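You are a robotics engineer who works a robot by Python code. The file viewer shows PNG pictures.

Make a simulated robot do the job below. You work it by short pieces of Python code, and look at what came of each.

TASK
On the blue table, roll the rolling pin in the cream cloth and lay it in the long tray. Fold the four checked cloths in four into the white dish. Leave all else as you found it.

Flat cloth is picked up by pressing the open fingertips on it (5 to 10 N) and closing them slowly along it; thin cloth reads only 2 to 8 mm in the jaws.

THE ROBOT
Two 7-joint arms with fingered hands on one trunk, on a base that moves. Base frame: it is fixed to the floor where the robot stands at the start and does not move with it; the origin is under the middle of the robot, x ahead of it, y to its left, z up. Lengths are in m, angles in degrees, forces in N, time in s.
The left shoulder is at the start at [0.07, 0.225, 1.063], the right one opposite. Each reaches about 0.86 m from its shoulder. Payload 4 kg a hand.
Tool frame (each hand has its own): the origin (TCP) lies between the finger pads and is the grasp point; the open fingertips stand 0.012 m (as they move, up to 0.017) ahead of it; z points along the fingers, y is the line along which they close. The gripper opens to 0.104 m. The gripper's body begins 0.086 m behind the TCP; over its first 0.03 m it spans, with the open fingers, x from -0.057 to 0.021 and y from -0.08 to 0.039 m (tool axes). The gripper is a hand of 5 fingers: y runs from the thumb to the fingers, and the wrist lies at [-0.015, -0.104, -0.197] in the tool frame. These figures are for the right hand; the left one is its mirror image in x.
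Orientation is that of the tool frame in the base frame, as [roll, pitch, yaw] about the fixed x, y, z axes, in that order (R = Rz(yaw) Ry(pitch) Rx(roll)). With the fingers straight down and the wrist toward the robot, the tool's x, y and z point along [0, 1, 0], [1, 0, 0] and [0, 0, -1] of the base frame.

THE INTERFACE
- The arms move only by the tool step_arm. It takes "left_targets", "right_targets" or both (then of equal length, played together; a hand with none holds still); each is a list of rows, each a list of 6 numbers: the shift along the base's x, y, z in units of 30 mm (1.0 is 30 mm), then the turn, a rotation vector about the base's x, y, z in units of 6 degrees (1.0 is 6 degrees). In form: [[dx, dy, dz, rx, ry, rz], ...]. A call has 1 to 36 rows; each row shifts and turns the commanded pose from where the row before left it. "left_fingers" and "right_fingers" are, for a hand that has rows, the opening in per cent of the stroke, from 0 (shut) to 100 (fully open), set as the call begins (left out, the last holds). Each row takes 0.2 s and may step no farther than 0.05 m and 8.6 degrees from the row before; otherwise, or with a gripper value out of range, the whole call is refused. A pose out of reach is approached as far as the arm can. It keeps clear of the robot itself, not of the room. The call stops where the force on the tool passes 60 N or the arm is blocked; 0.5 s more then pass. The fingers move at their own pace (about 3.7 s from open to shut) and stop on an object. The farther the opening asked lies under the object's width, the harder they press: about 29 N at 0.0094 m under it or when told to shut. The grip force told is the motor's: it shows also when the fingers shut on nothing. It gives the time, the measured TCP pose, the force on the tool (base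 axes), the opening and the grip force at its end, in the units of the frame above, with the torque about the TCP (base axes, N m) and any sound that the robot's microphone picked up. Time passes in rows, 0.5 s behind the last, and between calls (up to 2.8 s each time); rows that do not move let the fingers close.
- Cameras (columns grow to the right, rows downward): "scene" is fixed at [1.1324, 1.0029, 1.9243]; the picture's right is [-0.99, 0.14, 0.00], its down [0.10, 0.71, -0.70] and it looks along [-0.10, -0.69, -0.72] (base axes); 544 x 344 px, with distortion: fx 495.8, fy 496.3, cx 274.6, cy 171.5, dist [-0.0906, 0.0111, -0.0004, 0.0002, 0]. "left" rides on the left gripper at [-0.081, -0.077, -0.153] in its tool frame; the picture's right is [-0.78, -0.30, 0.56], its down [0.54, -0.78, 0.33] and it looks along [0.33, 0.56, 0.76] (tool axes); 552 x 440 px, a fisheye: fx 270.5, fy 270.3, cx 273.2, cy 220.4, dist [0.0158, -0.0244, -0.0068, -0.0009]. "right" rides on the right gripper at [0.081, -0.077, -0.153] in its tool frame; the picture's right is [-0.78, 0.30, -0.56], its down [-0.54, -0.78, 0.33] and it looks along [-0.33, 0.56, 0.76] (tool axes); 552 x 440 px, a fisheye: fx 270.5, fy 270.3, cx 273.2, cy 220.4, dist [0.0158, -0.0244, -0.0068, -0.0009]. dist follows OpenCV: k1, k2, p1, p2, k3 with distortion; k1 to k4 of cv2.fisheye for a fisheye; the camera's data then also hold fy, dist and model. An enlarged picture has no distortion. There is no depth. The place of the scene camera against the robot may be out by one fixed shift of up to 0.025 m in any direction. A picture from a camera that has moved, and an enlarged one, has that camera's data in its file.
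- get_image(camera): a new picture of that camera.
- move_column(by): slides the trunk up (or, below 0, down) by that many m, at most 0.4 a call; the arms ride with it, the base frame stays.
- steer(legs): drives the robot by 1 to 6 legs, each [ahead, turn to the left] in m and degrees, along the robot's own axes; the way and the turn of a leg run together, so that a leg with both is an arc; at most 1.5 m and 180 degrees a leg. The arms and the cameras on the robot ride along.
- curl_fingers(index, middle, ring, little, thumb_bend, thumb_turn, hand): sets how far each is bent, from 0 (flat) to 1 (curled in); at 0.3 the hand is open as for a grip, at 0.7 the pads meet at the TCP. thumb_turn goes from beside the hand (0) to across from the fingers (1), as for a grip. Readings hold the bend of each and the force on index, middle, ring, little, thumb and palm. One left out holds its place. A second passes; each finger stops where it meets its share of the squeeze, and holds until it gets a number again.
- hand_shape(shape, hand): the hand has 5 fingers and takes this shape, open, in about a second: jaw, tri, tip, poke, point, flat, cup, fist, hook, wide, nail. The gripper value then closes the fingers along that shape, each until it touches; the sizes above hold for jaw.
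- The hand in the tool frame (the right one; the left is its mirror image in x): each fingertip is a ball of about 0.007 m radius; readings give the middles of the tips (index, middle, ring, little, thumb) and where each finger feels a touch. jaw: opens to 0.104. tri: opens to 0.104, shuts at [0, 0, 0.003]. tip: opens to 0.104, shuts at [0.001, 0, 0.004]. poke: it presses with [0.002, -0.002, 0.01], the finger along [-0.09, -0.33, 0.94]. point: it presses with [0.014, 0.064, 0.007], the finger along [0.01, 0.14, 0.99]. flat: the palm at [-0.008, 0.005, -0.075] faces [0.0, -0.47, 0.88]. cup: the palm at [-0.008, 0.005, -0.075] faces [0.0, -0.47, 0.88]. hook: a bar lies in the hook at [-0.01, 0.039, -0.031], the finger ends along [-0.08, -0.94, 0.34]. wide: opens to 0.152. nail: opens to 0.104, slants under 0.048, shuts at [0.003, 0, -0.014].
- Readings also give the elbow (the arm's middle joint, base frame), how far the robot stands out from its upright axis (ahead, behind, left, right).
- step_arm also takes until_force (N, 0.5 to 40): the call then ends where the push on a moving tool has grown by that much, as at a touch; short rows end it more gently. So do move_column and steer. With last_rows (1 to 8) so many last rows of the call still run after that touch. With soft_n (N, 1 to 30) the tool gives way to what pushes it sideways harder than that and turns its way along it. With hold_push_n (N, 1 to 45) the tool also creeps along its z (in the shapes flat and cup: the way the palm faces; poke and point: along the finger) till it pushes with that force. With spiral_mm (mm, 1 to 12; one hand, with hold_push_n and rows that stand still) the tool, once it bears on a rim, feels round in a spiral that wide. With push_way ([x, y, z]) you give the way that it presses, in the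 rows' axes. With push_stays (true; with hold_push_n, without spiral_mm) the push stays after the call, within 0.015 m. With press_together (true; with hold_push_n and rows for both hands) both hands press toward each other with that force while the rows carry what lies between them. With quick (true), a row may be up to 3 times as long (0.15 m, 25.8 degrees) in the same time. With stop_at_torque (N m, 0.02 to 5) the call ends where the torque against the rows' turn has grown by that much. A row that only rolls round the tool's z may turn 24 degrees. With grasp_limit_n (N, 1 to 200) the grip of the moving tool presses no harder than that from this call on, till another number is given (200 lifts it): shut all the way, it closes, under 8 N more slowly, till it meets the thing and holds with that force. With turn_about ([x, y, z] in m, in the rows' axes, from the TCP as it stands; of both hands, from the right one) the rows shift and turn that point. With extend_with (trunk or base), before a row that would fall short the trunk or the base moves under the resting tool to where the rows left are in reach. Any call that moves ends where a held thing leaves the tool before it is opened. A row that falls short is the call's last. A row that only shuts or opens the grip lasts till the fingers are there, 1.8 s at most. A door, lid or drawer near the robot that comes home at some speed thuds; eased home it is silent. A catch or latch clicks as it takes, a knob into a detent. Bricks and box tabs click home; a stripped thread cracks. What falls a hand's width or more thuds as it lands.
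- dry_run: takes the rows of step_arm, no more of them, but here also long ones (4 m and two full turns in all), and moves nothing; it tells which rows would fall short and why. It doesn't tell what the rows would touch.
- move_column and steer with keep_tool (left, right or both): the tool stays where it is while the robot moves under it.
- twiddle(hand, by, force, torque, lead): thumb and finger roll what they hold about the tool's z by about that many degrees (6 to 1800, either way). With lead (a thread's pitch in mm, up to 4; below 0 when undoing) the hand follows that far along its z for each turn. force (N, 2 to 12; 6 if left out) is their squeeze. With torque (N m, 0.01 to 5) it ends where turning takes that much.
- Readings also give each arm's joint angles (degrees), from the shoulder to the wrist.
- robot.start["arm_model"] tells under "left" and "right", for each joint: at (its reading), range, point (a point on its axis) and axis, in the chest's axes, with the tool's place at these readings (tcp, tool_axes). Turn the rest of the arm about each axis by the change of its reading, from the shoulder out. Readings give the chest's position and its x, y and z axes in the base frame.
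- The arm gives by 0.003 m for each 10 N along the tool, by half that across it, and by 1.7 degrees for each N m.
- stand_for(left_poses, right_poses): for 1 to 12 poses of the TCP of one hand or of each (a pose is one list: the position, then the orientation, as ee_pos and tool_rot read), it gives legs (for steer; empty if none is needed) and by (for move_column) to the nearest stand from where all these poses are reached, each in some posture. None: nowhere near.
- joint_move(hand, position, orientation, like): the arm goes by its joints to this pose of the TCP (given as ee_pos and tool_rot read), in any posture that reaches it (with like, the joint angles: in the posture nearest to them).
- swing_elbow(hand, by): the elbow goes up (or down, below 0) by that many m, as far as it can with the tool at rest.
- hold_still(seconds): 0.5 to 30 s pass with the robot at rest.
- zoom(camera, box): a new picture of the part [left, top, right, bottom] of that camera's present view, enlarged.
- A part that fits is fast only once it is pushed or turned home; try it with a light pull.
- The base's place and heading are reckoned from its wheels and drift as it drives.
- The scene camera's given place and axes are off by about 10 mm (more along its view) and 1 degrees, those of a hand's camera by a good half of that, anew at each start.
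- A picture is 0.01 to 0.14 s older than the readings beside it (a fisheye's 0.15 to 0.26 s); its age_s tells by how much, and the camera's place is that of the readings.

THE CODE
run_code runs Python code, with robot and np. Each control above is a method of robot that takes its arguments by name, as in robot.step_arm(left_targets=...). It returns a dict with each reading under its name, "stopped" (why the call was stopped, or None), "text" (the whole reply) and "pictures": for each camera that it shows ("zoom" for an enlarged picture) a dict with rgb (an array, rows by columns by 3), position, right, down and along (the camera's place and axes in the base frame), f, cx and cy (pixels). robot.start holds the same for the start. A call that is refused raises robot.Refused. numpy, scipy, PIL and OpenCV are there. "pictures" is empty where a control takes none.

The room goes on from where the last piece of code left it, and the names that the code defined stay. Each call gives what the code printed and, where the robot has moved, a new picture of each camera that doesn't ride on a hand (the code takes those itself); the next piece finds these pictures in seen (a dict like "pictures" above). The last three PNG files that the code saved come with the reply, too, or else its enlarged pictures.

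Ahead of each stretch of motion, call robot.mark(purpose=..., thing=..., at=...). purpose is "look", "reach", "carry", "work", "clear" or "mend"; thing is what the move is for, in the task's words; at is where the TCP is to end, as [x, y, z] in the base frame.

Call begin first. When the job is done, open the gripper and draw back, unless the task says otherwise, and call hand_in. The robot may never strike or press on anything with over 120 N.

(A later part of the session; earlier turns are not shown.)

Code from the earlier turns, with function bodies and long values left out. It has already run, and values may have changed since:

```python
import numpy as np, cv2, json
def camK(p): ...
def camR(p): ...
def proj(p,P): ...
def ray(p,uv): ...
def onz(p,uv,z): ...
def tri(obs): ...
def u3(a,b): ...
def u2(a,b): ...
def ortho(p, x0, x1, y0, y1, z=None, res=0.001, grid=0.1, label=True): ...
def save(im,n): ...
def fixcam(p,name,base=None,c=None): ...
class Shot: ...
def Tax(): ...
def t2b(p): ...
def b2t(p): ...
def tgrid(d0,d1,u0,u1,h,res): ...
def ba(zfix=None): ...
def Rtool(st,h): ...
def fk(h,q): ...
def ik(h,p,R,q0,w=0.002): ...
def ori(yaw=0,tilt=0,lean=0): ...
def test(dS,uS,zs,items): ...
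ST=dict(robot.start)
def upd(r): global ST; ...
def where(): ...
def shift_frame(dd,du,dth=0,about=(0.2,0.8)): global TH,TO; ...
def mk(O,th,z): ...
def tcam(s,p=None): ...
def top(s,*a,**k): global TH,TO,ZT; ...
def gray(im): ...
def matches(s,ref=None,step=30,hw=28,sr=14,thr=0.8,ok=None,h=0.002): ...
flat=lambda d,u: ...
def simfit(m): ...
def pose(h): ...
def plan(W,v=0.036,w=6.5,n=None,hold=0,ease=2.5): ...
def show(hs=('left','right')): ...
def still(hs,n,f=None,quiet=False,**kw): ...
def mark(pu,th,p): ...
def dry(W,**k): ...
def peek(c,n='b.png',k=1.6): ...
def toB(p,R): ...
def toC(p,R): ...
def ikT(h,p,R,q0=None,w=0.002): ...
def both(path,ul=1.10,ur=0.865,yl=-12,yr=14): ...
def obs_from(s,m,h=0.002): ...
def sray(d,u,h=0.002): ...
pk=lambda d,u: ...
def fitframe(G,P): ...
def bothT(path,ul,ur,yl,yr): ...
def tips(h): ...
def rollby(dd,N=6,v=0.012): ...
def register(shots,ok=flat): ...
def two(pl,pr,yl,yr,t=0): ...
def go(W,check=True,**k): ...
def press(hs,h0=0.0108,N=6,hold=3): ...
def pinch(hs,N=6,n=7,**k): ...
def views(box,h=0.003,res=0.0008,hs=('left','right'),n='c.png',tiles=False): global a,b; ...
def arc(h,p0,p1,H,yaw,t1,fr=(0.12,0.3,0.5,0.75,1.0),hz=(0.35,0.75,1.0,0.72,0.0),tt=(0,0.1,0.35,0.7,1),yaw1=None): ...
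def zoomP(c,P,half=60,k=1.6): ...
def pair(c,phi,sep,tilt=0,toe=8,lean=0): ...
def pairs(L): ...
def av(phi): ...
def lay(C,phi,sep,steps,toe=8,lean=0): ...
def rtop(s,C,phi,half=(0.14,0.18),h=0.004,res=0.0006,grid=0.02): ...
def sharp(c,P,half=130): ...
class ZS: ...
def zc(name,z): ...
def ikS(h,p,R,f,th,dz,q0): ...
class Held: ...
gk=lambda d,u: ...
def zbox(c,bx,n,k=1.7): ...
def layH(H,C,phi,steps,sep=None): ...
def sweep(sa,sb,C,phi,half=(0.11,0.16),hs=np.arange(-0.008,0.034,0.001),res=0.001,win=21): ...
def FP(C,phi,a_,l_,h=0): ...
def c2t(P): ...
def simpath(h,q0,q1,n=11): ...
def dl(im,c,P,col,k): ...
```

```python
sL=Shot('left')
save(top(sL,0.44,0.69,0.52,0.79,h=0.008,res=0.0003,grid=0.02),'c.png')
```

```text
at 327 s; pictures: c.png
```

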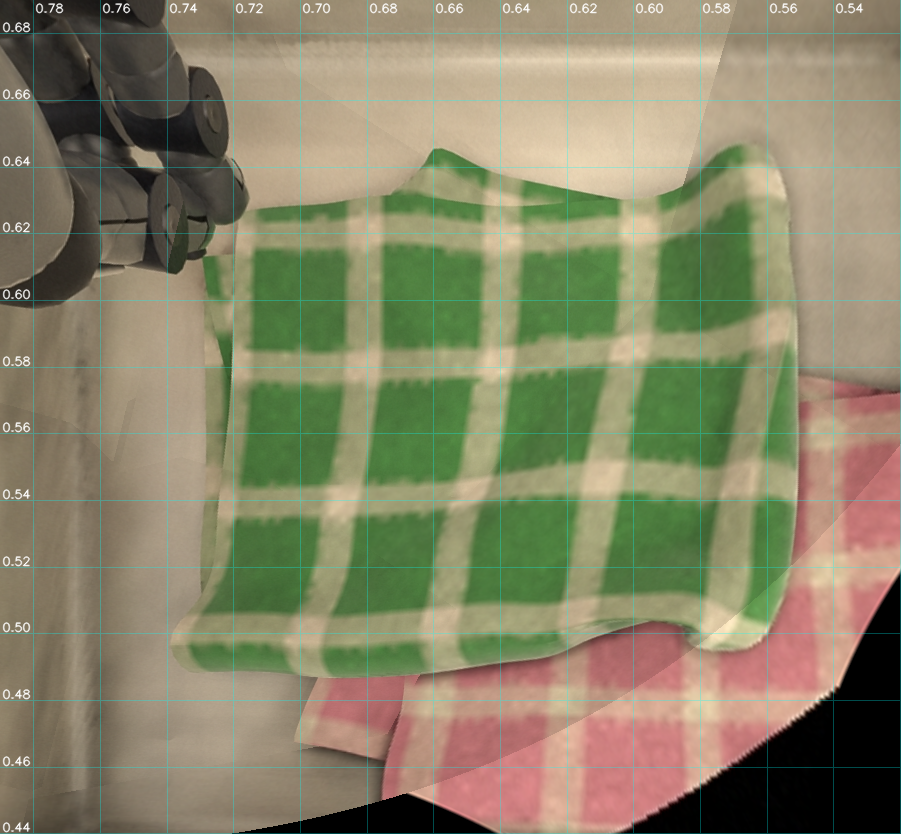

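```python
P=(0.596,0.700); R=ori(3,0.5,0)
print(ikT('left',(*P,0.018),R))
mark('mend','green checked cloth',(*P,0.02))
go({'left':[((0.595,0.701,0.045),ori(3,2,0)),((*P,0.027),R)]},f={'left':32},v=0.012,hold=2)
print(tips('left').round(3))
z,s=zoomP('left',(0.60,0.70,0.012),half=55)
```

```text
(array([ 79.,  -1., -67.,  17.,  56., -49.,  14.]), np.float64(0.0), np.float64(0.0), array([0.18, 0.73, 0.25]))
["left joints allow a turn about the tool's z of: [10.0, -20.0]"]
left p [0.5959 0.6999 0.0276] yaw/tilt/lean [2.8 0.8 0.1] w 0.0327 gf 0.1 F [-0.6  0.3  1.6] ff [0.0, 0.0, 0.0, 0.0, 0.0, 0.0] q [ 78   1 -65  21  53 -51  16]
t 329.1 chest z 1.1026
[[0.619 0.695 0.023]
 [0.619 0.712 0.024]
 [0.618 0.727 0.028]
 [0.619 0.743 0.04 ]
 [0.571 0.699 0.024]]
at 329 s; pictures: scene, 708_zoom.png
```

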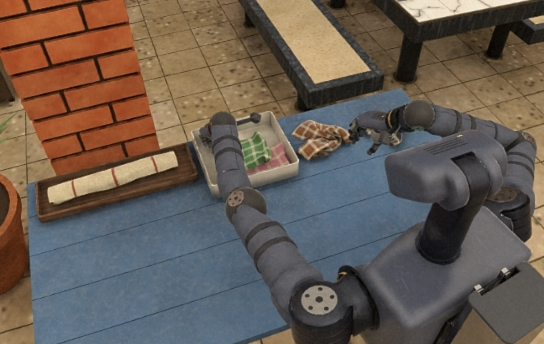

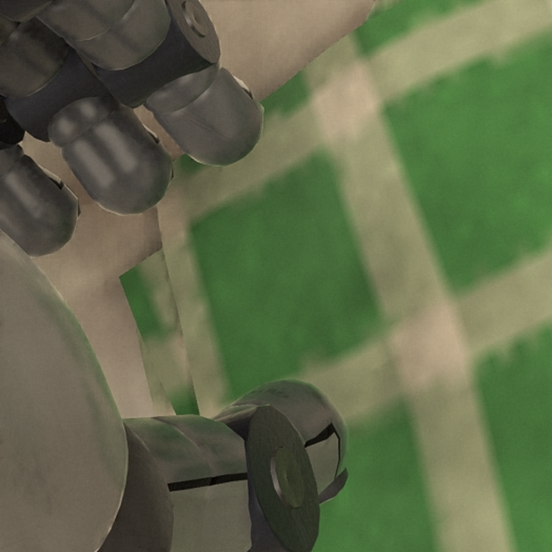

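```python
go({'left':[((0.596,0.700,0.018),ori(3,-0.5,0))]},v=0.004,hold=3,hold_push_n=8)
print(tips('left').round(4), ST.get('left_touch'))
```

```text
['left hand out of reach, approached as far as the arm can: row 5 (row 5: the arm is stretched; short by 0.0 m and 0.0 degrees)', "left joints allow a turn about the tool's z of: [0.0, 0.0]"]
left p [0.5947 0.6994 0.0181] yaw/tilt/lean [ 2.8 -0.3  0.1] w 0.0344 gf 0.0 F [1.1 1.3 6.4] ff [0.0, 0.0, 0.1, 0.0, 0.1, 0.0] q [ 80  -4 -63  11  55 -49  10]
t 330.6 chest z 1.1026
[[0.6178 0.6945 0.0143]
 [0.6172 0.7113 0.0139]
 [0.6172 0.7268 0.0182]
 [0.6185 0.7427 0.0298]
 [0.5706 0.6986 0.0149]] [[-0.0065, 0.017, 0.0051], None, None, None, [-0.0008, -0.027, 0.0037]]
at 331 s; pictures: scene
```

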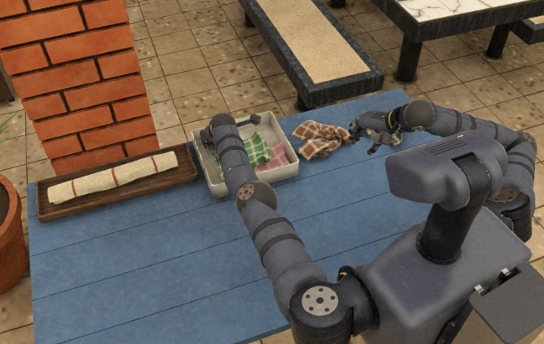

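```python
pinch(['left'],N=8,n=8)
z,s=zoomP('left',(0.60,0.70,0.012),half=70)
```

```text
["left joints allow a turn about the tool's z of: [0.0, -10.0]"]
left p [0.5947 0.6996 0.0187] yaw/tilt/lean [ 2.8 -0.1  0.1] w 0.0 gf 28.4 F [0.2 1.  7.8] ff [0.0, 0.1, 0.0, 0.0, 0.1, 0.0] q [ 80  -4 -63  12  55 -49  11]
t 334.1 chest z 1.1026
left [[-0.0072, 0.0027, 0.0044], [0.0097, 0.002, 0.0048], [0.0269, 0.0001, 0.0], [-0.002, -0.0128, 0.0028]]
at 334 s; pictures: scene, 715_zoom.png
```

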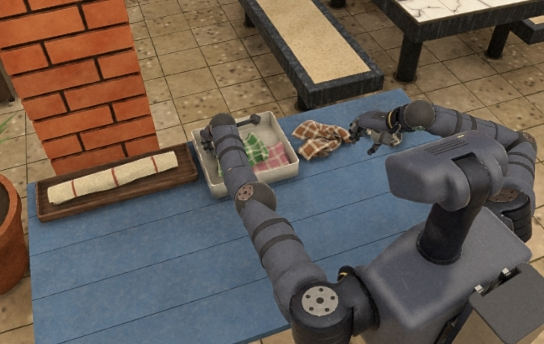

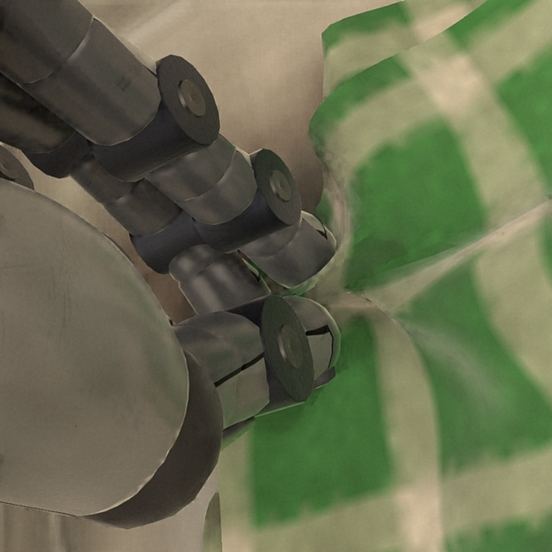

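```python
mark('mend','green checked cloth',(0.57,0.69,0.10))
go({'left':[((0.592,0.699,0.04),ori(3,2,0)),((0.572,0.692,0.10),ori(3,6,0))]},v=0.015)
z,s=zoomP('left',(0.58,0.69,0.04),half=120)
z2,s2=zoomP('right',(0.58,0.68,0.05),half=60)
```

```text
["left joints allow a turn about the tool's z of: [50.0, -50.0]"]
left p [0.572  0.6916 0.094 ] yaw/tilt/lean [ 3.   5.3 -0.4] w 0.0 gf 28.6 F [-0.  -0.2 -1.8] ff [0.1, 0.0, 0.0, 0.0, 0.0, 0.1] q [ 79  14 -68  52  48 -61  33]
t 336.2 chest z 1.1022
at 336 s; pictures: scene, 720_zoom.png, 722_zoom.png
```

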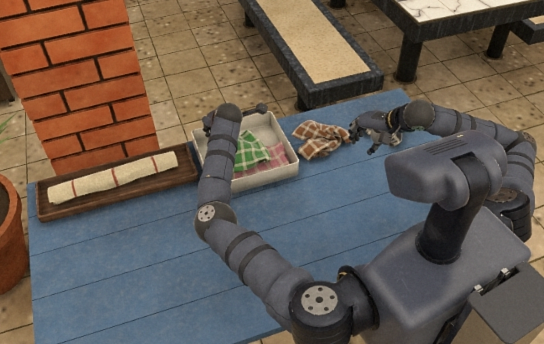

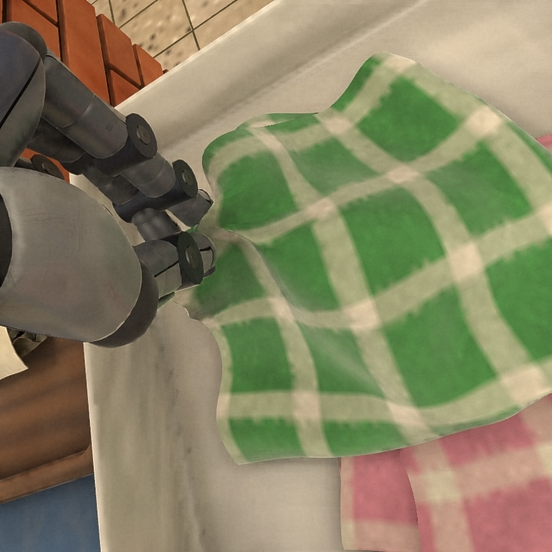

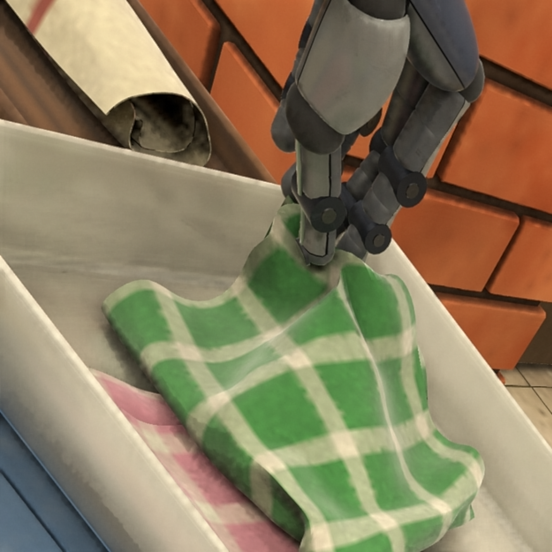

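```python
mark('mend','green checked cloth',(0.572,0.692,0.254))
x=upd(robot.move_column(by=0.16)); show()
z2,s2=zoomP('right',(0.57,0.67,0.13),half=90)
z2,s2=zoomP('scene',(0.57,0.67,0.12),half=70)
```

```text
left p [0.5722 0.6927 0.2528] yaw/tilt/lean [2.9 5.5 0. ] w 0.0 gf 28.7 F [-0.2  0.   0. ] ff [0.1, 0.0, 0.0, 0.0, 0.1, 0.0] q [ 79  14 -69  52  48 -60  34]
right p [0.3406 0.3598 0.319 ] yaw/tilt/lean [25.1  7.8 -0.1] w 0.0378 gf 0.1 F [-1.  -1.5 -1.1] ff [0.0, 0.0, 0.0, 0.1, 0.0, 0.0] q [ 60  58 -47 130  56 -81  45]
t 338.8 chest z 1.2626
at 339 s; pictures: scene, 726_zoom.png, 728_zoom.png
```

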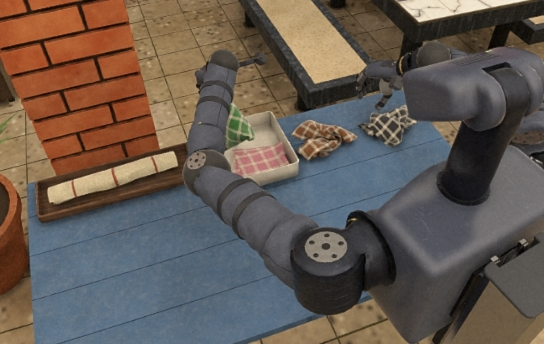

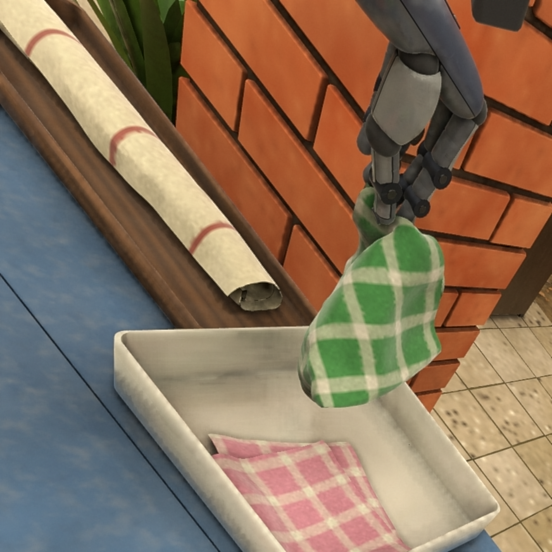

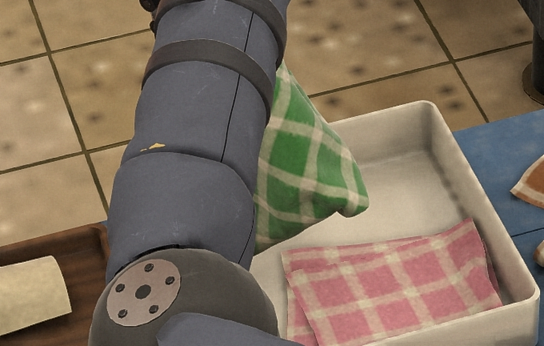

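```python
W={'left':[((0.52,0.68,0.29),ori(3,6,0)),((0.38,0.64,0.28),ori(3,2,0)),((0.26,0.61,0.23),ori(5,0,0)),((0.255,0.65,0.16),ori(8,0,0)),((0.29,0.72,0.08),ori(10,2,0)),((0.325,0.765,0.026),ori(10,3,0))]}
mark('mend','green checked cloth',(0.325,0.765,0.026))
go(W,v=0.03)
z2,s2=zoomP('right',(0.27,0.70,0.02),half=70)
z2,s2=zoomP('left',(0.29,0.72,0.02),half=130)
```

```text
["left joints allow a turn about the tool's z of: [40.0, -130.0]"]
left p [0.3248 0.7649 0.0269] yaw/tilt/lean [10.4  3.  -0.2] w 0.0 gf 29.0 F [-0.7 -0.3  0.7] ff [0.0, 0.0, 0.1, 0.0, 0.0, 0.0] q [ 50  49 -83 103  19 -58  76]
t 344.2 chest z 1.2619
at 344 s; pictures: scene, 733_zoom.png, 735_zoom.png
```

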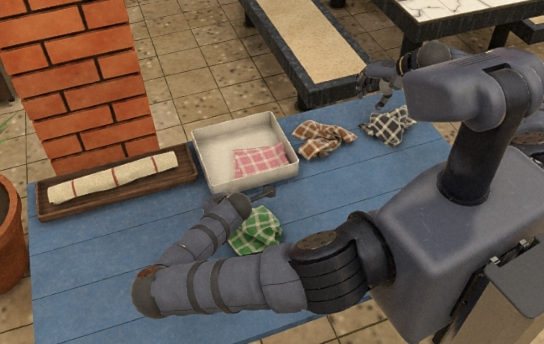

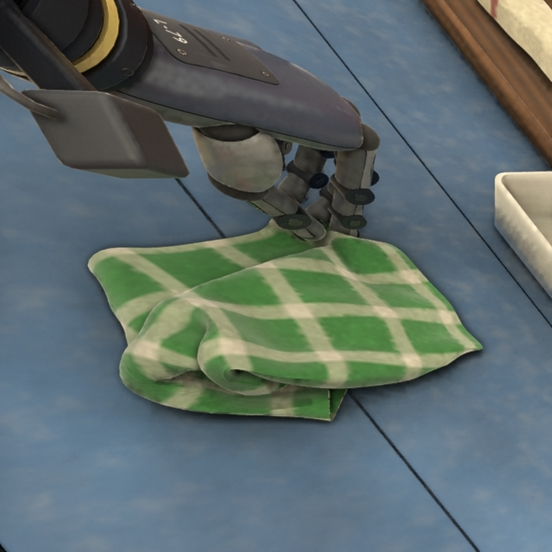

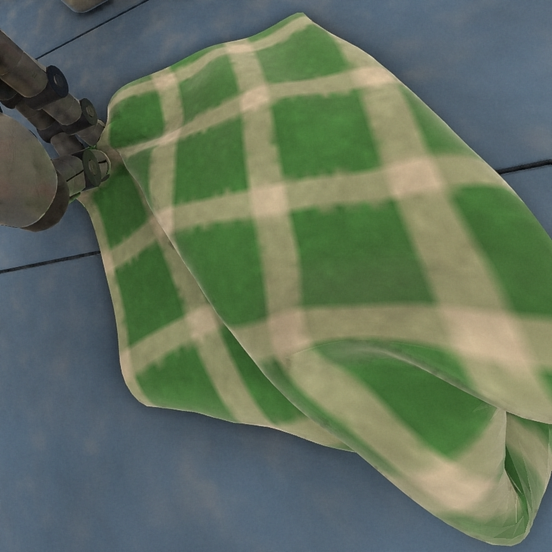

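```python
sR=sharp('right',(0.27,0.66,0.01),90); sL=Shot('left'); sS=sharp('scene',(0.27,0.68,0.01),60)
save(np.hstack([top(q,0.14,0.44,0.52,0.82,h=0.002,res=0.0005,grid=0.02) for q in (sR,sS)]),'c.png')
z2,s2=zoomP('right',(0.29,0.63,0.01),half=28)
```

```text
at 344 s; pictures: c.png
```

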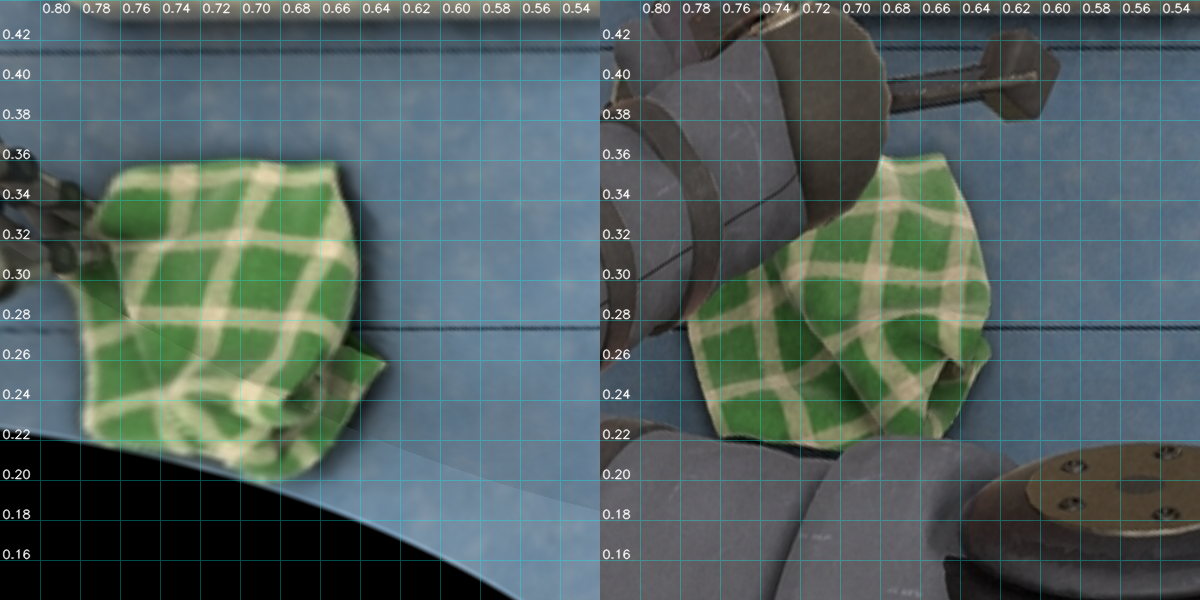

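```python
z2,s2=zoomP('right',(0.265,0.645,0.01),half=30)
z3,s3=zoomP('scene',(0.265,0.66,0.01),half=30)
```

```text
at 344 s; pictures: 763_zoom.png, 765_zoom.png
```

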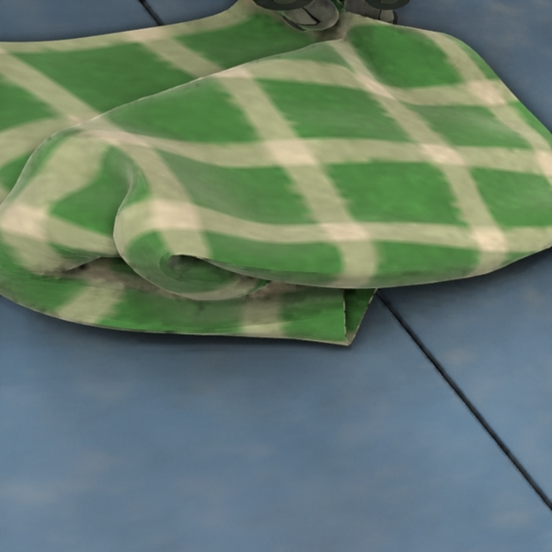

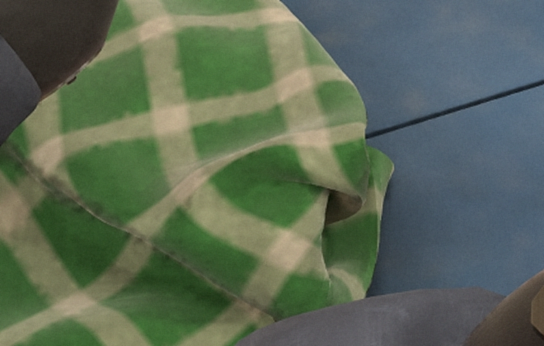

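```python
zR,_=zoomP('right',(0.35,0.66,0.01),half=30)
zS,_=zoomP('scene',(0.35,0.66,0.01),half=25)
zL,_=zoomP('left',(0.35,0.665,0.01),half=60)
for yaw in (-60,-75,-90,-100):
    print(yaw,ikT('left',(0.338,0.662,0.012),ori(yaw,0,0)))
for yaw in (30,50,70):
    print(yaw,ikT('right',(0.25,0.645,0.012),ori(yaw,0,0)))
```

```text
-60 (array([ 41.,  33., -58.,  81.,  73., -53., -38.]), np.float64(0.0), np.float64(0.0), array([0.03, 0.9 , 0.25]))
-75 (array([ 45.,  30., -59.,  74.,  84., -60., -58.]), np.float64(0.0), np.float64(0.0), array([0.05, 0.89, 0.26]))
-90 (array([ 49.,  27., -63.,  66.,  91., -68., -76.]), np.float64(0.0), np.float64(0.0), array([0.07, 0.88, 0.27]))
-100 (array([ 53.,  24., -66.,  60.,  95., -73., -87.]), np.float64(0.0), np.float64(0.0), array([0.09, 0.86, 0.28]))
30 (array([ 39.,   8., -79.,  93.,   8., -73.,  60.]), np.float64(0.0), np.float64(0.0), array([0.14, 0.27, 0.21]))
50 (array([ 40.,  12., -77.,  93.,  20., -61.,  38.]), np.float64(0.0), np.float64(0.0), array([0.14, 0.25, 0.21]))
70 (array([ 42.,  13., -75.,  90.,  38., -54.,  10.]), np.float64(0.0), np.float64(0.0), array([0.15, 0.24, 0.22]))
at 344 s; pictures: 767_zoom.png, 769_zoom.png, 771_zoom.png
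```

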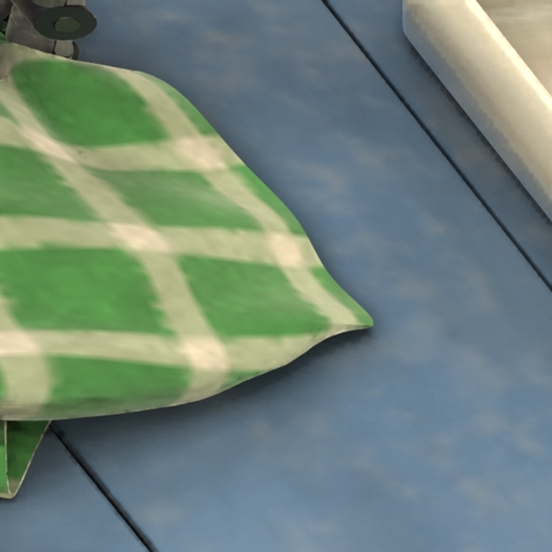

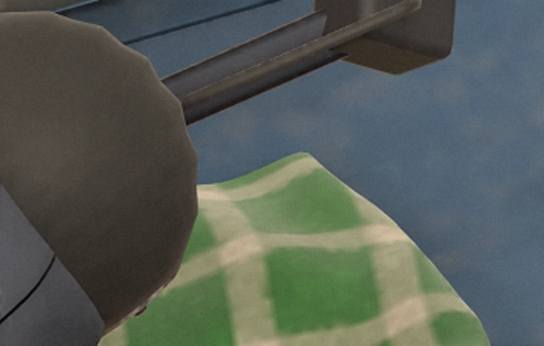

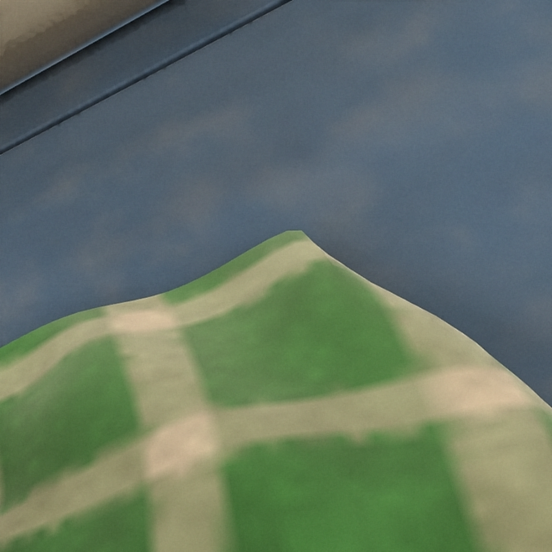

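```python
print(type(zR), zR.keys() if isinstance(zR,dict) else '')
cR,cS,cL=zc('right',zR),zc('scene',zS),zc('left',zL)
print(tri([(cR,(373,325)),(cS,(306,153)),(cL,(298,231))]))
print(tri([(cR,(290,247)),(cL,(140,318))]))
print(tri([(cR,(207,357)),(cS,(392,234)),(cL,(485,392))]))
print(tri([(cR,(138,238)),(cS,(236,247)),(cL,(185,445))]))
```

```text
<class 'dict'> dict_keys(['position', 'right', 'down', 'along', 'f', 'cx', 'cy', 'age_s', 'rgb'])
(array([0.3588, 0.6498, 0.0056]), [0.0011, 0.0003, 0.0009])
(array([0.3512, 0.6805, 0.0121]), [0.0005, 0.0005])
(array([0.3124, 0.6425, 0.0231]), [0.0009, 0.0004, 0.0009])
(array([0.3165, 0.6817, 0.0305]), [0.0016, 0.0013, 0.0009])
at 344 s; pictures: none, as the robot has not moved
```

```python
mark('mend','green checked cloth',(0.335,0.655,0.06))
still(['left'],6,f={'left':30},quiet=True)
go({'left':[((0.327,0.766,0.06),ori(8,3,0)),((0.335,0.73,0.085),ori(-25,0,0)),((0.336,0.675,0.075),ori(-60,-3,0)),((0.335,0.655,0.055),ori(-74,-4,0))]},f={'left':26},v=0.025)
sR=sharp('right',(0.29,0.68,0.01),90); sL=Shot('left'); sS=sharp('scene',(0.29,0.68,0.01),60)
save(np.hstack([top(q,0.16,0.42,0.56,0.82,h=0.008,res=0.0005,grid=0.02) for q in (sR,sL,sS)]),'c.png')
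z2,s2=zoomP('right',(0.30,0.68,0.02),half=55)
```

```text
["left joints allow a turn about the tool's z of: [40.0, -130.0]"]
["left joints allow a turn about the tool's z of: [130.0, -200.0]"]
left p [0.3352 0.6551 0.055 ] yaw/tilt/lean [-74.3  -4.    0. ] w 0.0277 gf 0.2 F [0.4 1.4 1.4] ff [0.1, 0.1, 0.0, 0.0, 0.0, 0.0] q [ 69  35 -93  81  99 -47 -47]
t 350.0 chest z 1.2629
at 350 s; pictures: scene, c.png
```

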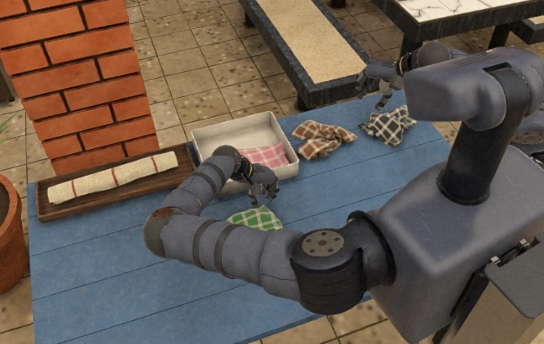

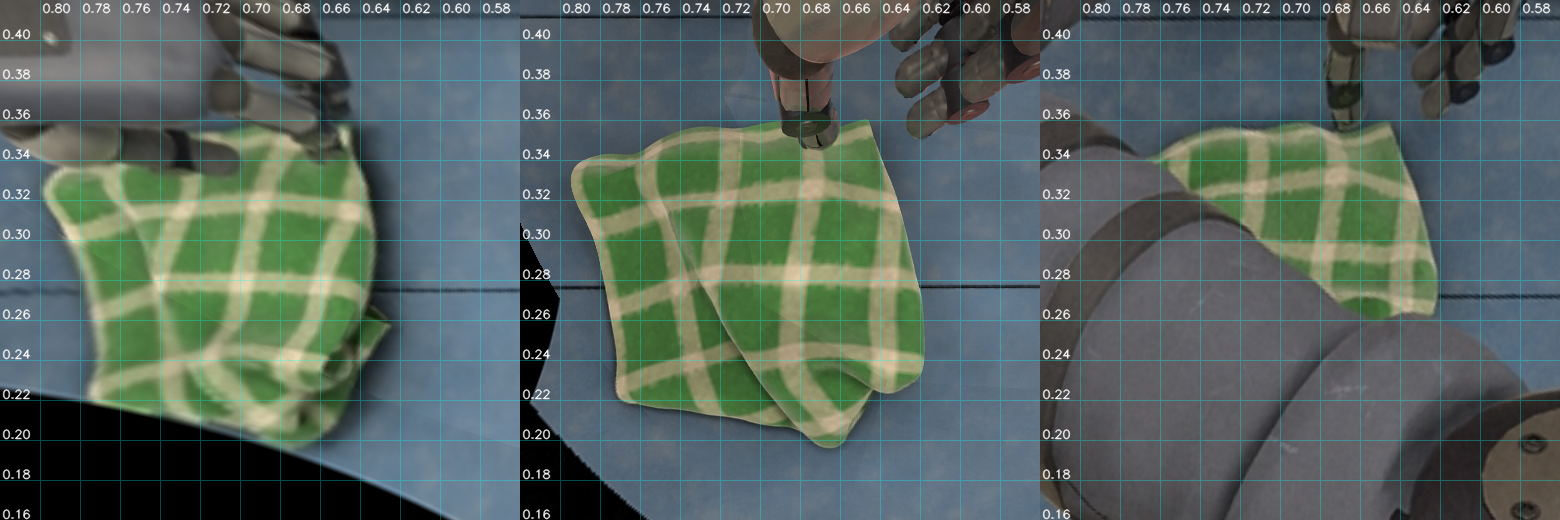

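```python
mark('mend','green checked cloth',(0.335,0.652,0.012))
go({'left':[((0.335,0.651,0.016),ori(-74,-4,0))]},v=0.014,quiet=True)
press(['left'],h0=0.0115,N=7)
z2,s2=zoomP('left',(0.335,0.652,0.01),half=70)
pinch(['left'],N=7,n=7)
z2,s2=zoomP('left',(0.335,0.652,0.01),half=70)
go({'left':[((0.335,0.655,0.035),ori(-74,-3,0)),((0.333,0.675,0.075),ori(-68,-2,0))]},v=0.015)
z2,s2=zoomP('right',(0.30,0.68,0.03),half=55)
```

```text
["left joints allow a turn about the tool's z of: [90.0, -20.0]"]
["left joints allow a turn about the tool's z of: [80.0, -20.0]"]
left p [0.3357 0.6502 0.0124] yaw/tilt/lean [-73.7  -3.7   0.1] w 0.0243 gf 0.0 F [-0.1 -0.1  6.8] ff [4.5, 0.0, 0.0, 0.0, 0.0, 0.1] q [ 64  32 -92  76  99 -44 -51]
t 353.1 chest z 1.263
["left joints allow a turn about the tool's z of: [80.0, -20.0]"]
left p [0.3358 0.65   0.0117] yaw/tilt/lean [-73.7  -3.8   0.1] w 0.0 gf 29.1 F [-0.4 -0.3  7.2] ff [0.0, 1.1, 0.0, 0.1, 0.0, 0.1] q [ 64  32 -92  76  98 -44 -50]
t 356.0 chest z 1.263
left [[-0.0059, 0.0039, 0.004], [0.0103, 0.0029, 0.005], [0.0264, -0.0009, -0.0007], [-0.0005, -0.0094, 0.0045]]
["left joints allow a turn about the tool's z of: [140.0, -190.0]"]
left p [0.3325 0.6763 0.0705] yaw/tilt/lean [-68.2  -2.2   0. ] w 0.0 gf 29.1 F [ 0.5 -0.7 -0.4] ff [0.0, 0.1, 0.0, 0.0, 0.0, 0.1] q [ 68  40 -90  86  97 -45 -41]
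t 358.1 chest z 1.2629
at 358 s; pictures: scene, 808_zoom.png, 811_zoom.png, 815_zoom.png
```

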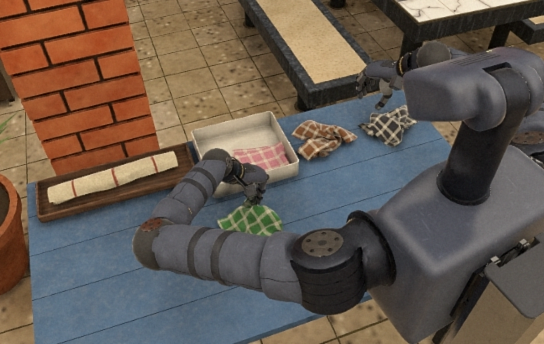

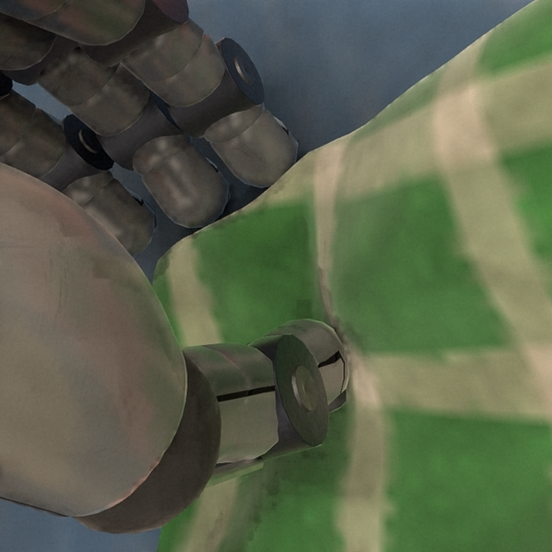

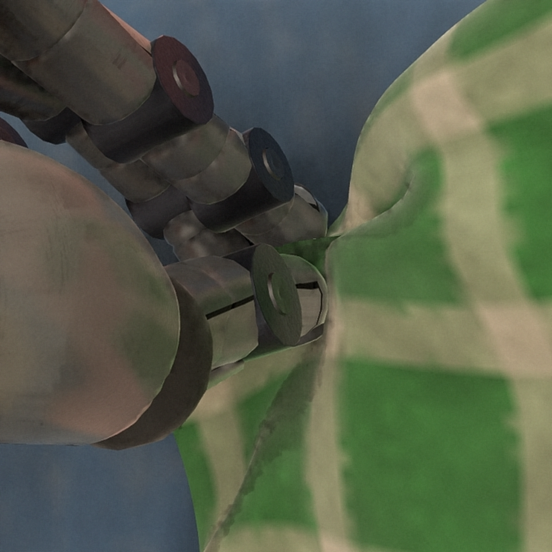

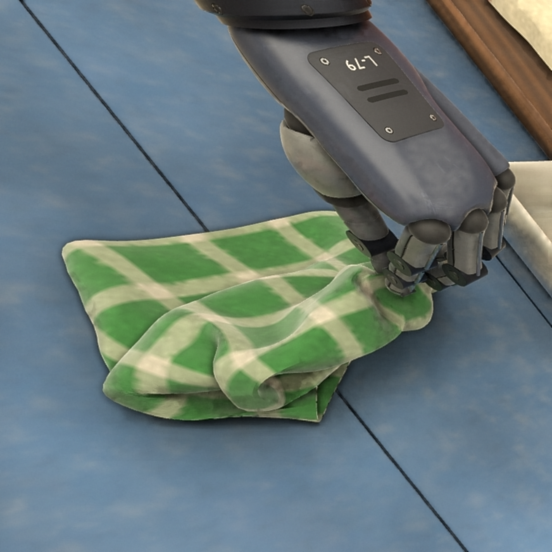

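```python
mark('mend','green checked cloth',(0.28,0.80,0.10))
W={'left':[((0.325,0.71,0.11),ori(-55,-1,0)),((0.305,0.76,0.12),ori(-38,0,0)),((0.28,0.81,0.10),ori(-22,0,0))],
   'right':[((0.31,0.43,0.25),ori(30,5,0)),((0.275,0.52,0.17),ori(38,2,0)),((0.25,0.60,0.09),ori(45,0,0))]}
go(W,f={'right':26},v=0.03)
sR=Shot('right'); sL=Shot('left'); sS=sharp('scene',(0.27,0.70,0.01),70)
save(np.hstack([top(q,0.12,0.42,0.56,0.86,h=0.005,res=0.0006,grid=0.02) for q in (sR,sL,sS)]),'c.png')
peek('right','b.png'); peek('left','a.png')
```

```text
["left joints allow a turn about the tool's z of: [180.0, -150.0]", "right joints allow a turn about the tool's z of: [60.0, -210.0]"]
left p [0.2802 0.8103 0.1   ] yaw/tilt/lean [-21.9   0.3   0.1] w 0.0 gf 29.5 F [ 0.1 -2.9  1. ] ff [0.0, 0.0, 0.0, 0.0, 0.0, 0.1] q [ 68  67 -93 110  57 -35  25]
right p [0.2496 0.6005 0.09  ] yaw/tilt/lean [44.7  0.  -0. ] w 0.0256 gf 0.0 F [ 0.3 -1.4 -0.6] ff [0.0, 0.0, 0.0, 0.1, 0.0, 0.0] q [ 47  20 -76 109  24 -74  46]
t 361.4 chest z 1.2626
at 362 s; pictures: scene, c.png, b.png, a.png
```

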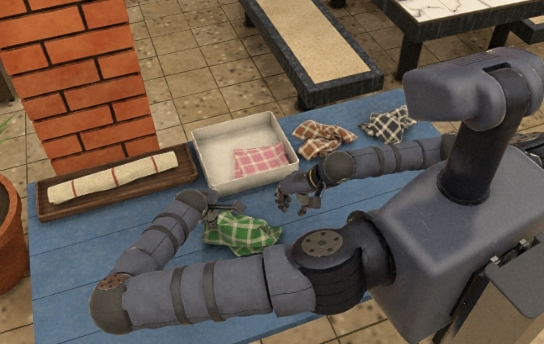

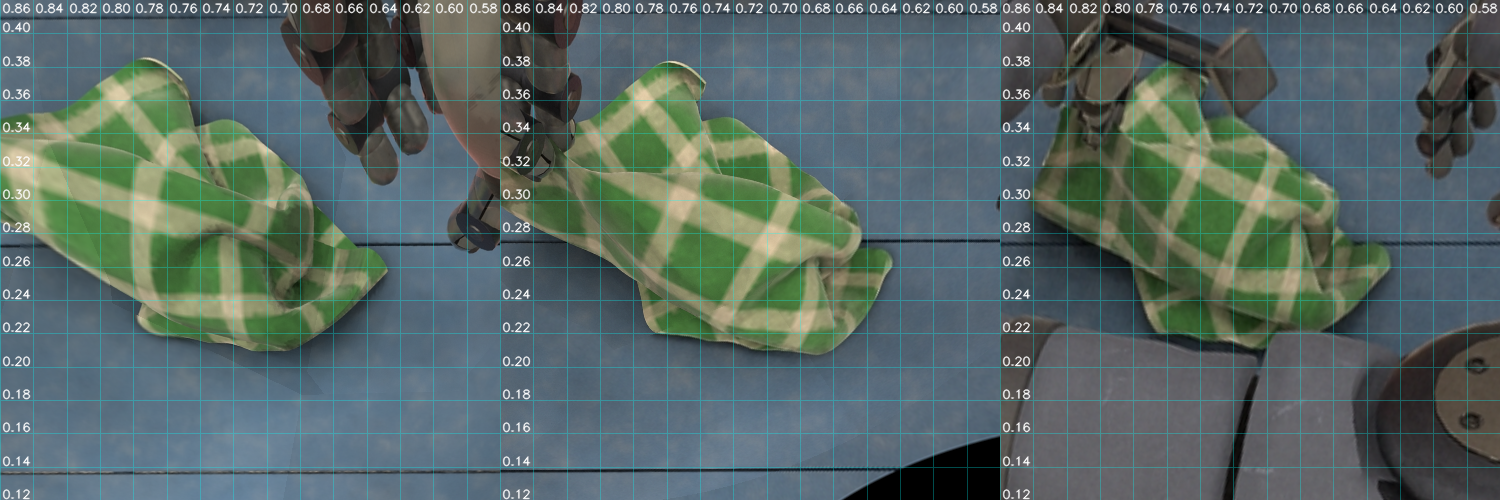

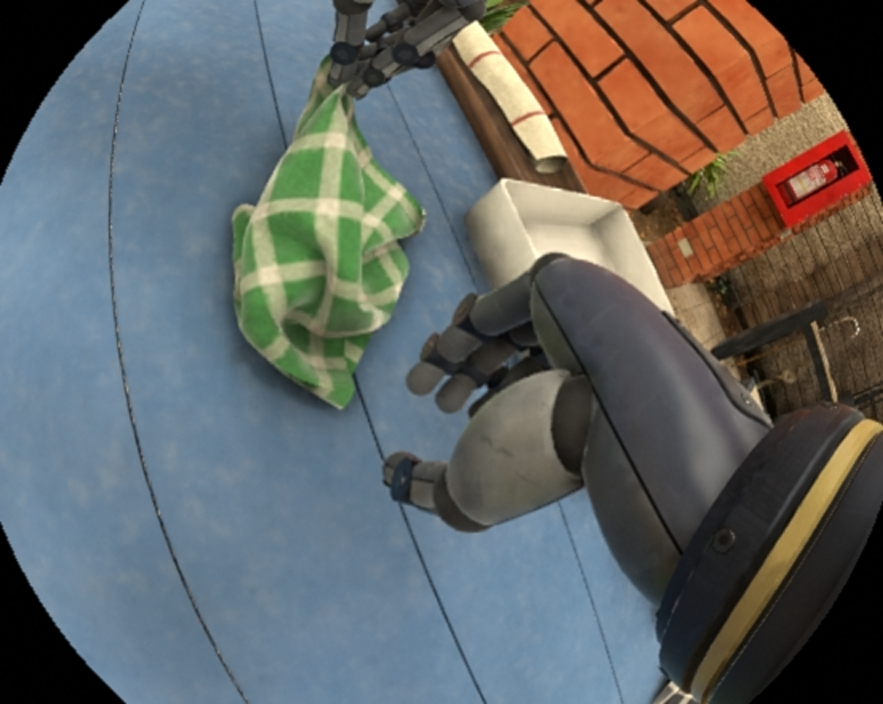

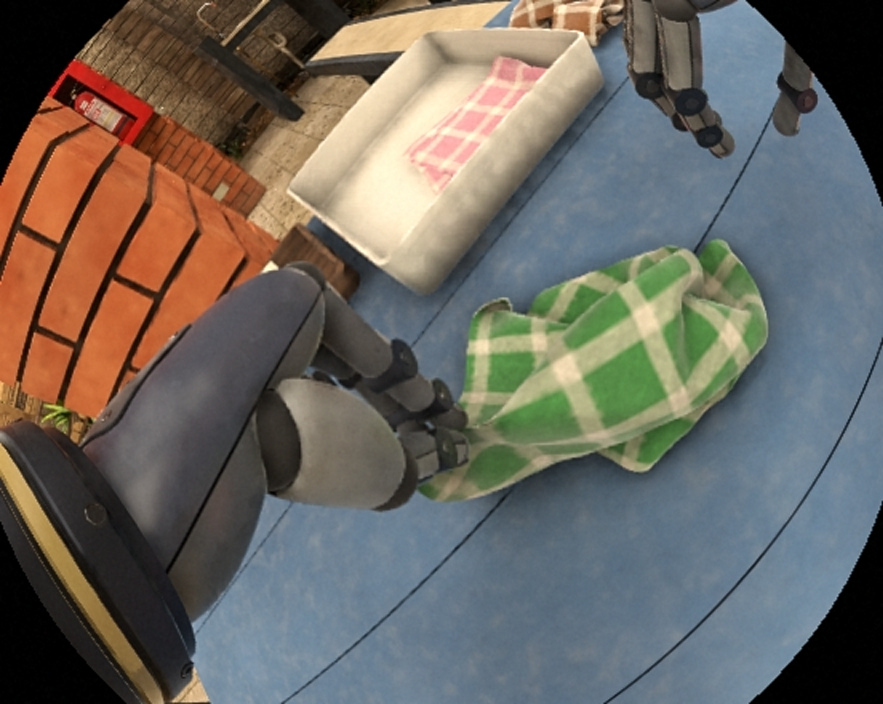

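```python
zR,_=zoomP('right',(0.255,0.65,0.01),half=55)
zL,_=zoomP('left',(0.255,0.65,0.01),half=45)
zS,_=zoomP('scene',(0.255,0.65,0.01),half=22)
```

```text
at 362 s; pictures: 860_zoom.png, 862_zoom.png, 864_zoom.png
```

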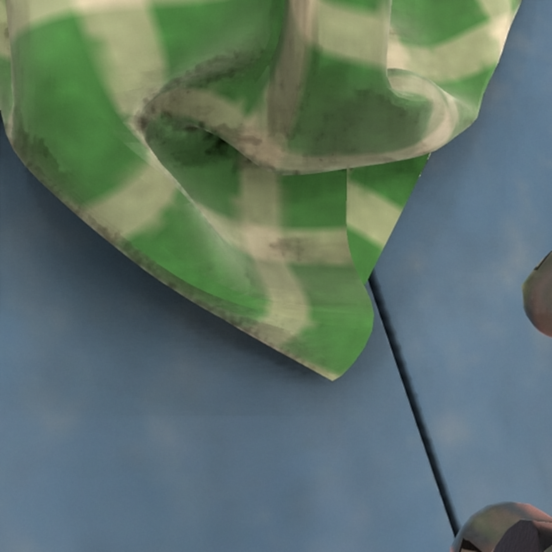

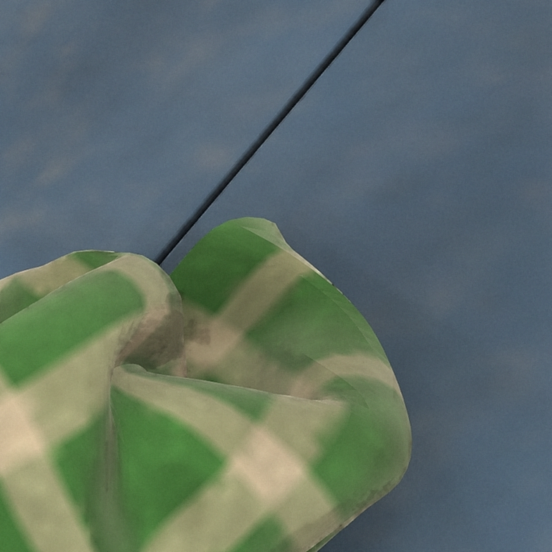

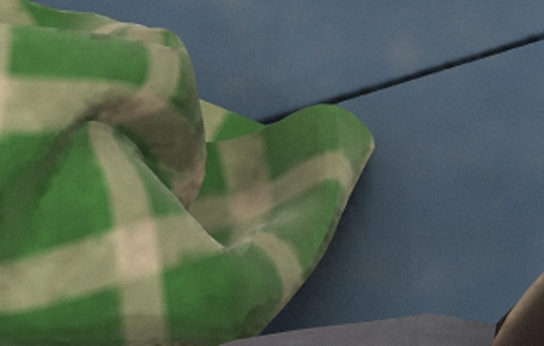

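```python
mark('mend','green checked cloth',(0.25,0.645,0.05))
W={'left':[((0.275,0.835,0.125),ori(-15,0,0))],'right':[((0.249,0.64,0.05),ori(43,3,0))]}
go(W,f={'right':22},v=0.015)
sR=Shot('right'); sL=sharp('left',(0.25,0.66,0.01),90); sS=sharp('scene',(0.27,0.68,0.01),45)
save(np.hstack([top(q,0.17,0.35,0.59,0.77,h=0.008,res=0.0004,grid=0.02) for q in (sR,sL,sS)]),'c.png')
```

```text
["left joints allow a turn about the tool's z of: [190.0, -140.0]", "right joints allow a turn about the tool's z of: [60.0, -160.0]"]
left p [0.2743 0.8344 0.1251] yaw/tilt/lean [-15.3  -0.2  -0.4] w 0.0 gf 29.5 F [ 1.  -0.7 -0.8] ff [0.0, 0.0, 0.0, 0.0, 0.0, 0.0] q [ 69  71 -91 113  57 -39  30]
right p [0.2494 0.64   0.0503] yaw/tilt/lean [43.3  3.  -0. ] w 0.0224 gf 0.0 F [ 0.1 -2.1 -0.9] ff [0.0, 0.1, 0.0, 0.0, 0.0, 0.0] q [ 43  14 -79 100  16 -68  50]
t 363.5 chest z 1.2629
at 363 s; pictures: scene, c.png
```

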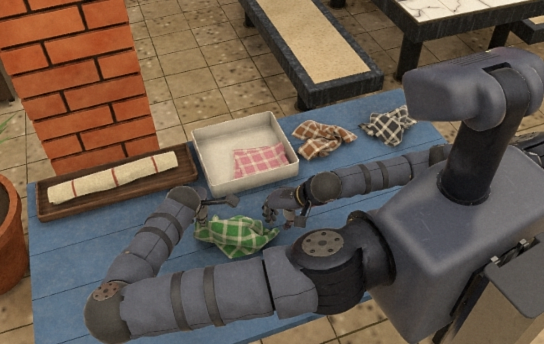

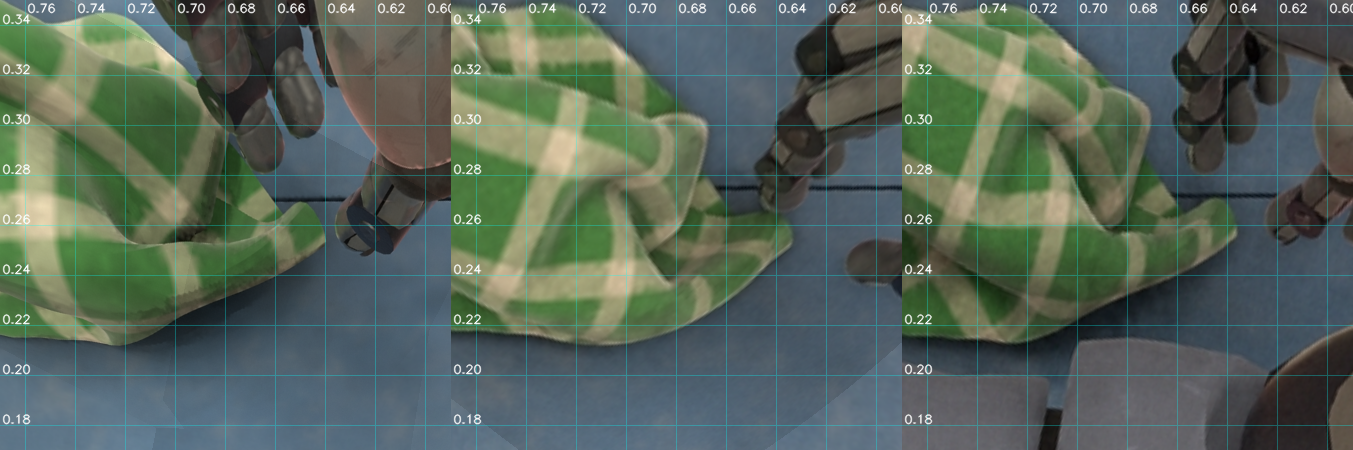

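```python
show()
mark('mend','green checked cloth',(0.249,0.653,0.012))
go({'right':[((0.2485,0.652,0.035),ori(34,4,0)),((0.2485,0.653,0.016),ori(32,4,0))]},v=0.012,quiet=True)
press(['right'],h0=0.0115,N=7)
zR,_=zoomP('right',(0.25,0.655,0.01),half=70)
zL,_=zoomP('left',(0.25,0.655,0.01),half=45)
```

```text
left p [0.2743 0.8344 0.1251] yaw/tilt/lean [-15.3  -0.2  -0.4] w 0.0 gf 29.5 F [ 1.  -0.7 -0.8] ff [0.0, 0.0, 0.0, 0.0, 0.0, 0.0] q [ 69  71 -91 113  57 -39  30]
right p [0.2494 0.64   0.0503] yaw/tilt/lean [43.3  3.  -0. ] w 0.0224 gf 0.0 F [ 0.1 -2.1 -0.9] ff [0.0, 0.1, 0.0, 0.0, 0.0, 0.0] q [ 43  14 -79 100  16 -68  50]
t 363.5 chest z 1.2629
["right joints allow a turn about the tool's z of: [40.0, -150.0]"]
["right joints allow a turn about the tool's z of: [40.0, -150.0]"]
right p [0.2486 0.6529 0.0109] yaw/tilt/lean [31.9  4.   0. ] w 0.0236 gf 0.1 F [ 0.2 -2.2  5.2] ff [0.0, 0.0, 0.0, 0.0, 5.7, 0.0] q [ 37   8 -79  93   3 -70  61]
t 366.4 chest z 1.2629
at 366 s; pictures: scene, 895_zoom.png, 897_zoom.png
```

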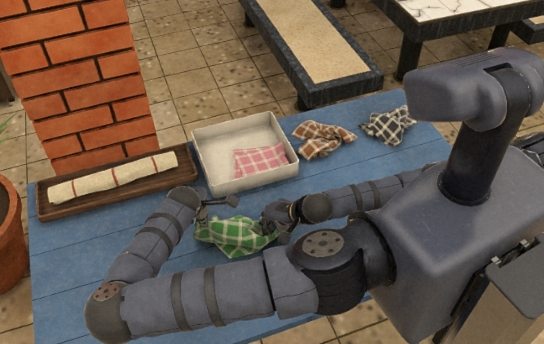

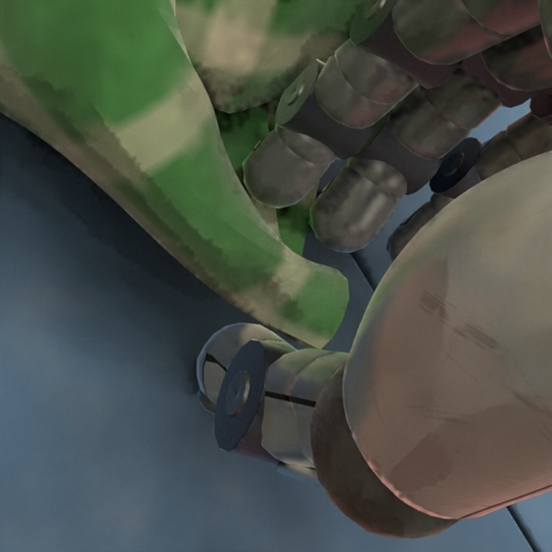

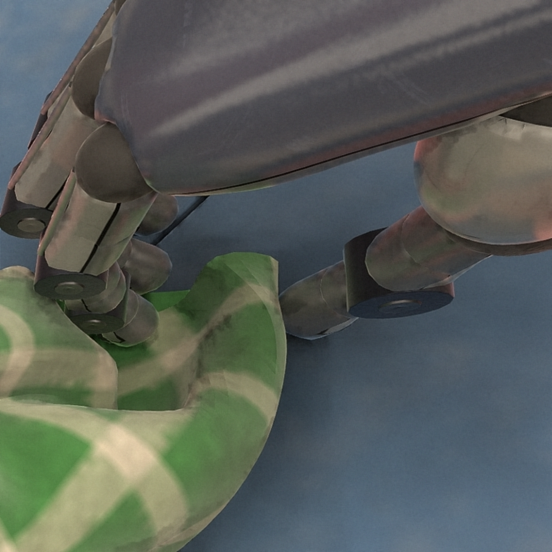

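```python
pinch(['right'],N=6,n=7)
go({'right':[((0.2485,0.652,0.03),ori(31,3,0)),((0.252,0.642,0.07),ori(25,2,0))]},v=0.015)
zR,_=zoomP('right',(0.25,0.67,0.05),half=130)
zL,_=zoomP('left',(0.25,0.67,0.05),half=90)
```

```text
["right joints allow a turn about the tool's z of: [40.0, -150.0]"]
right p [0.2478 0.6537 0.0109] yaw/tilt/lean [31.9  4.1  0. ] w 0.0 gf 29.4 F [-1.  -1.7  5.8] ff [0.0, 0.0, 0.1, 0.0, 4.9, 0.0] q [ 37   8 -79  93   3 -70  61]
t 369.1 chest z 1.263
right [[0.0071, 0.0027, 0.0041], [-0.0092, 0.002, 0.0044], [-0.0281, 0.0002, 0.0], [-0.0022, -0.0071, 0.004]]
["right joints allow a turn about the tool's z of: [50.0, -170.0]"]
right p [0.2535 0.6415 0.0667] yaw/tilt/lean [25.1  2.   0.2] w 0.0 gf 29.1 F [ 0.1 -0.9 -0.7] ff [0.0, 0.0, 0.1, 0.1, 0.0, 0.0] q [ 39   7 -74 100   6 -83  62]
t 370.8 chest z 1.2629
at 371 s; pictures: scene, 903_zoom.png, 905_zoom.png
```

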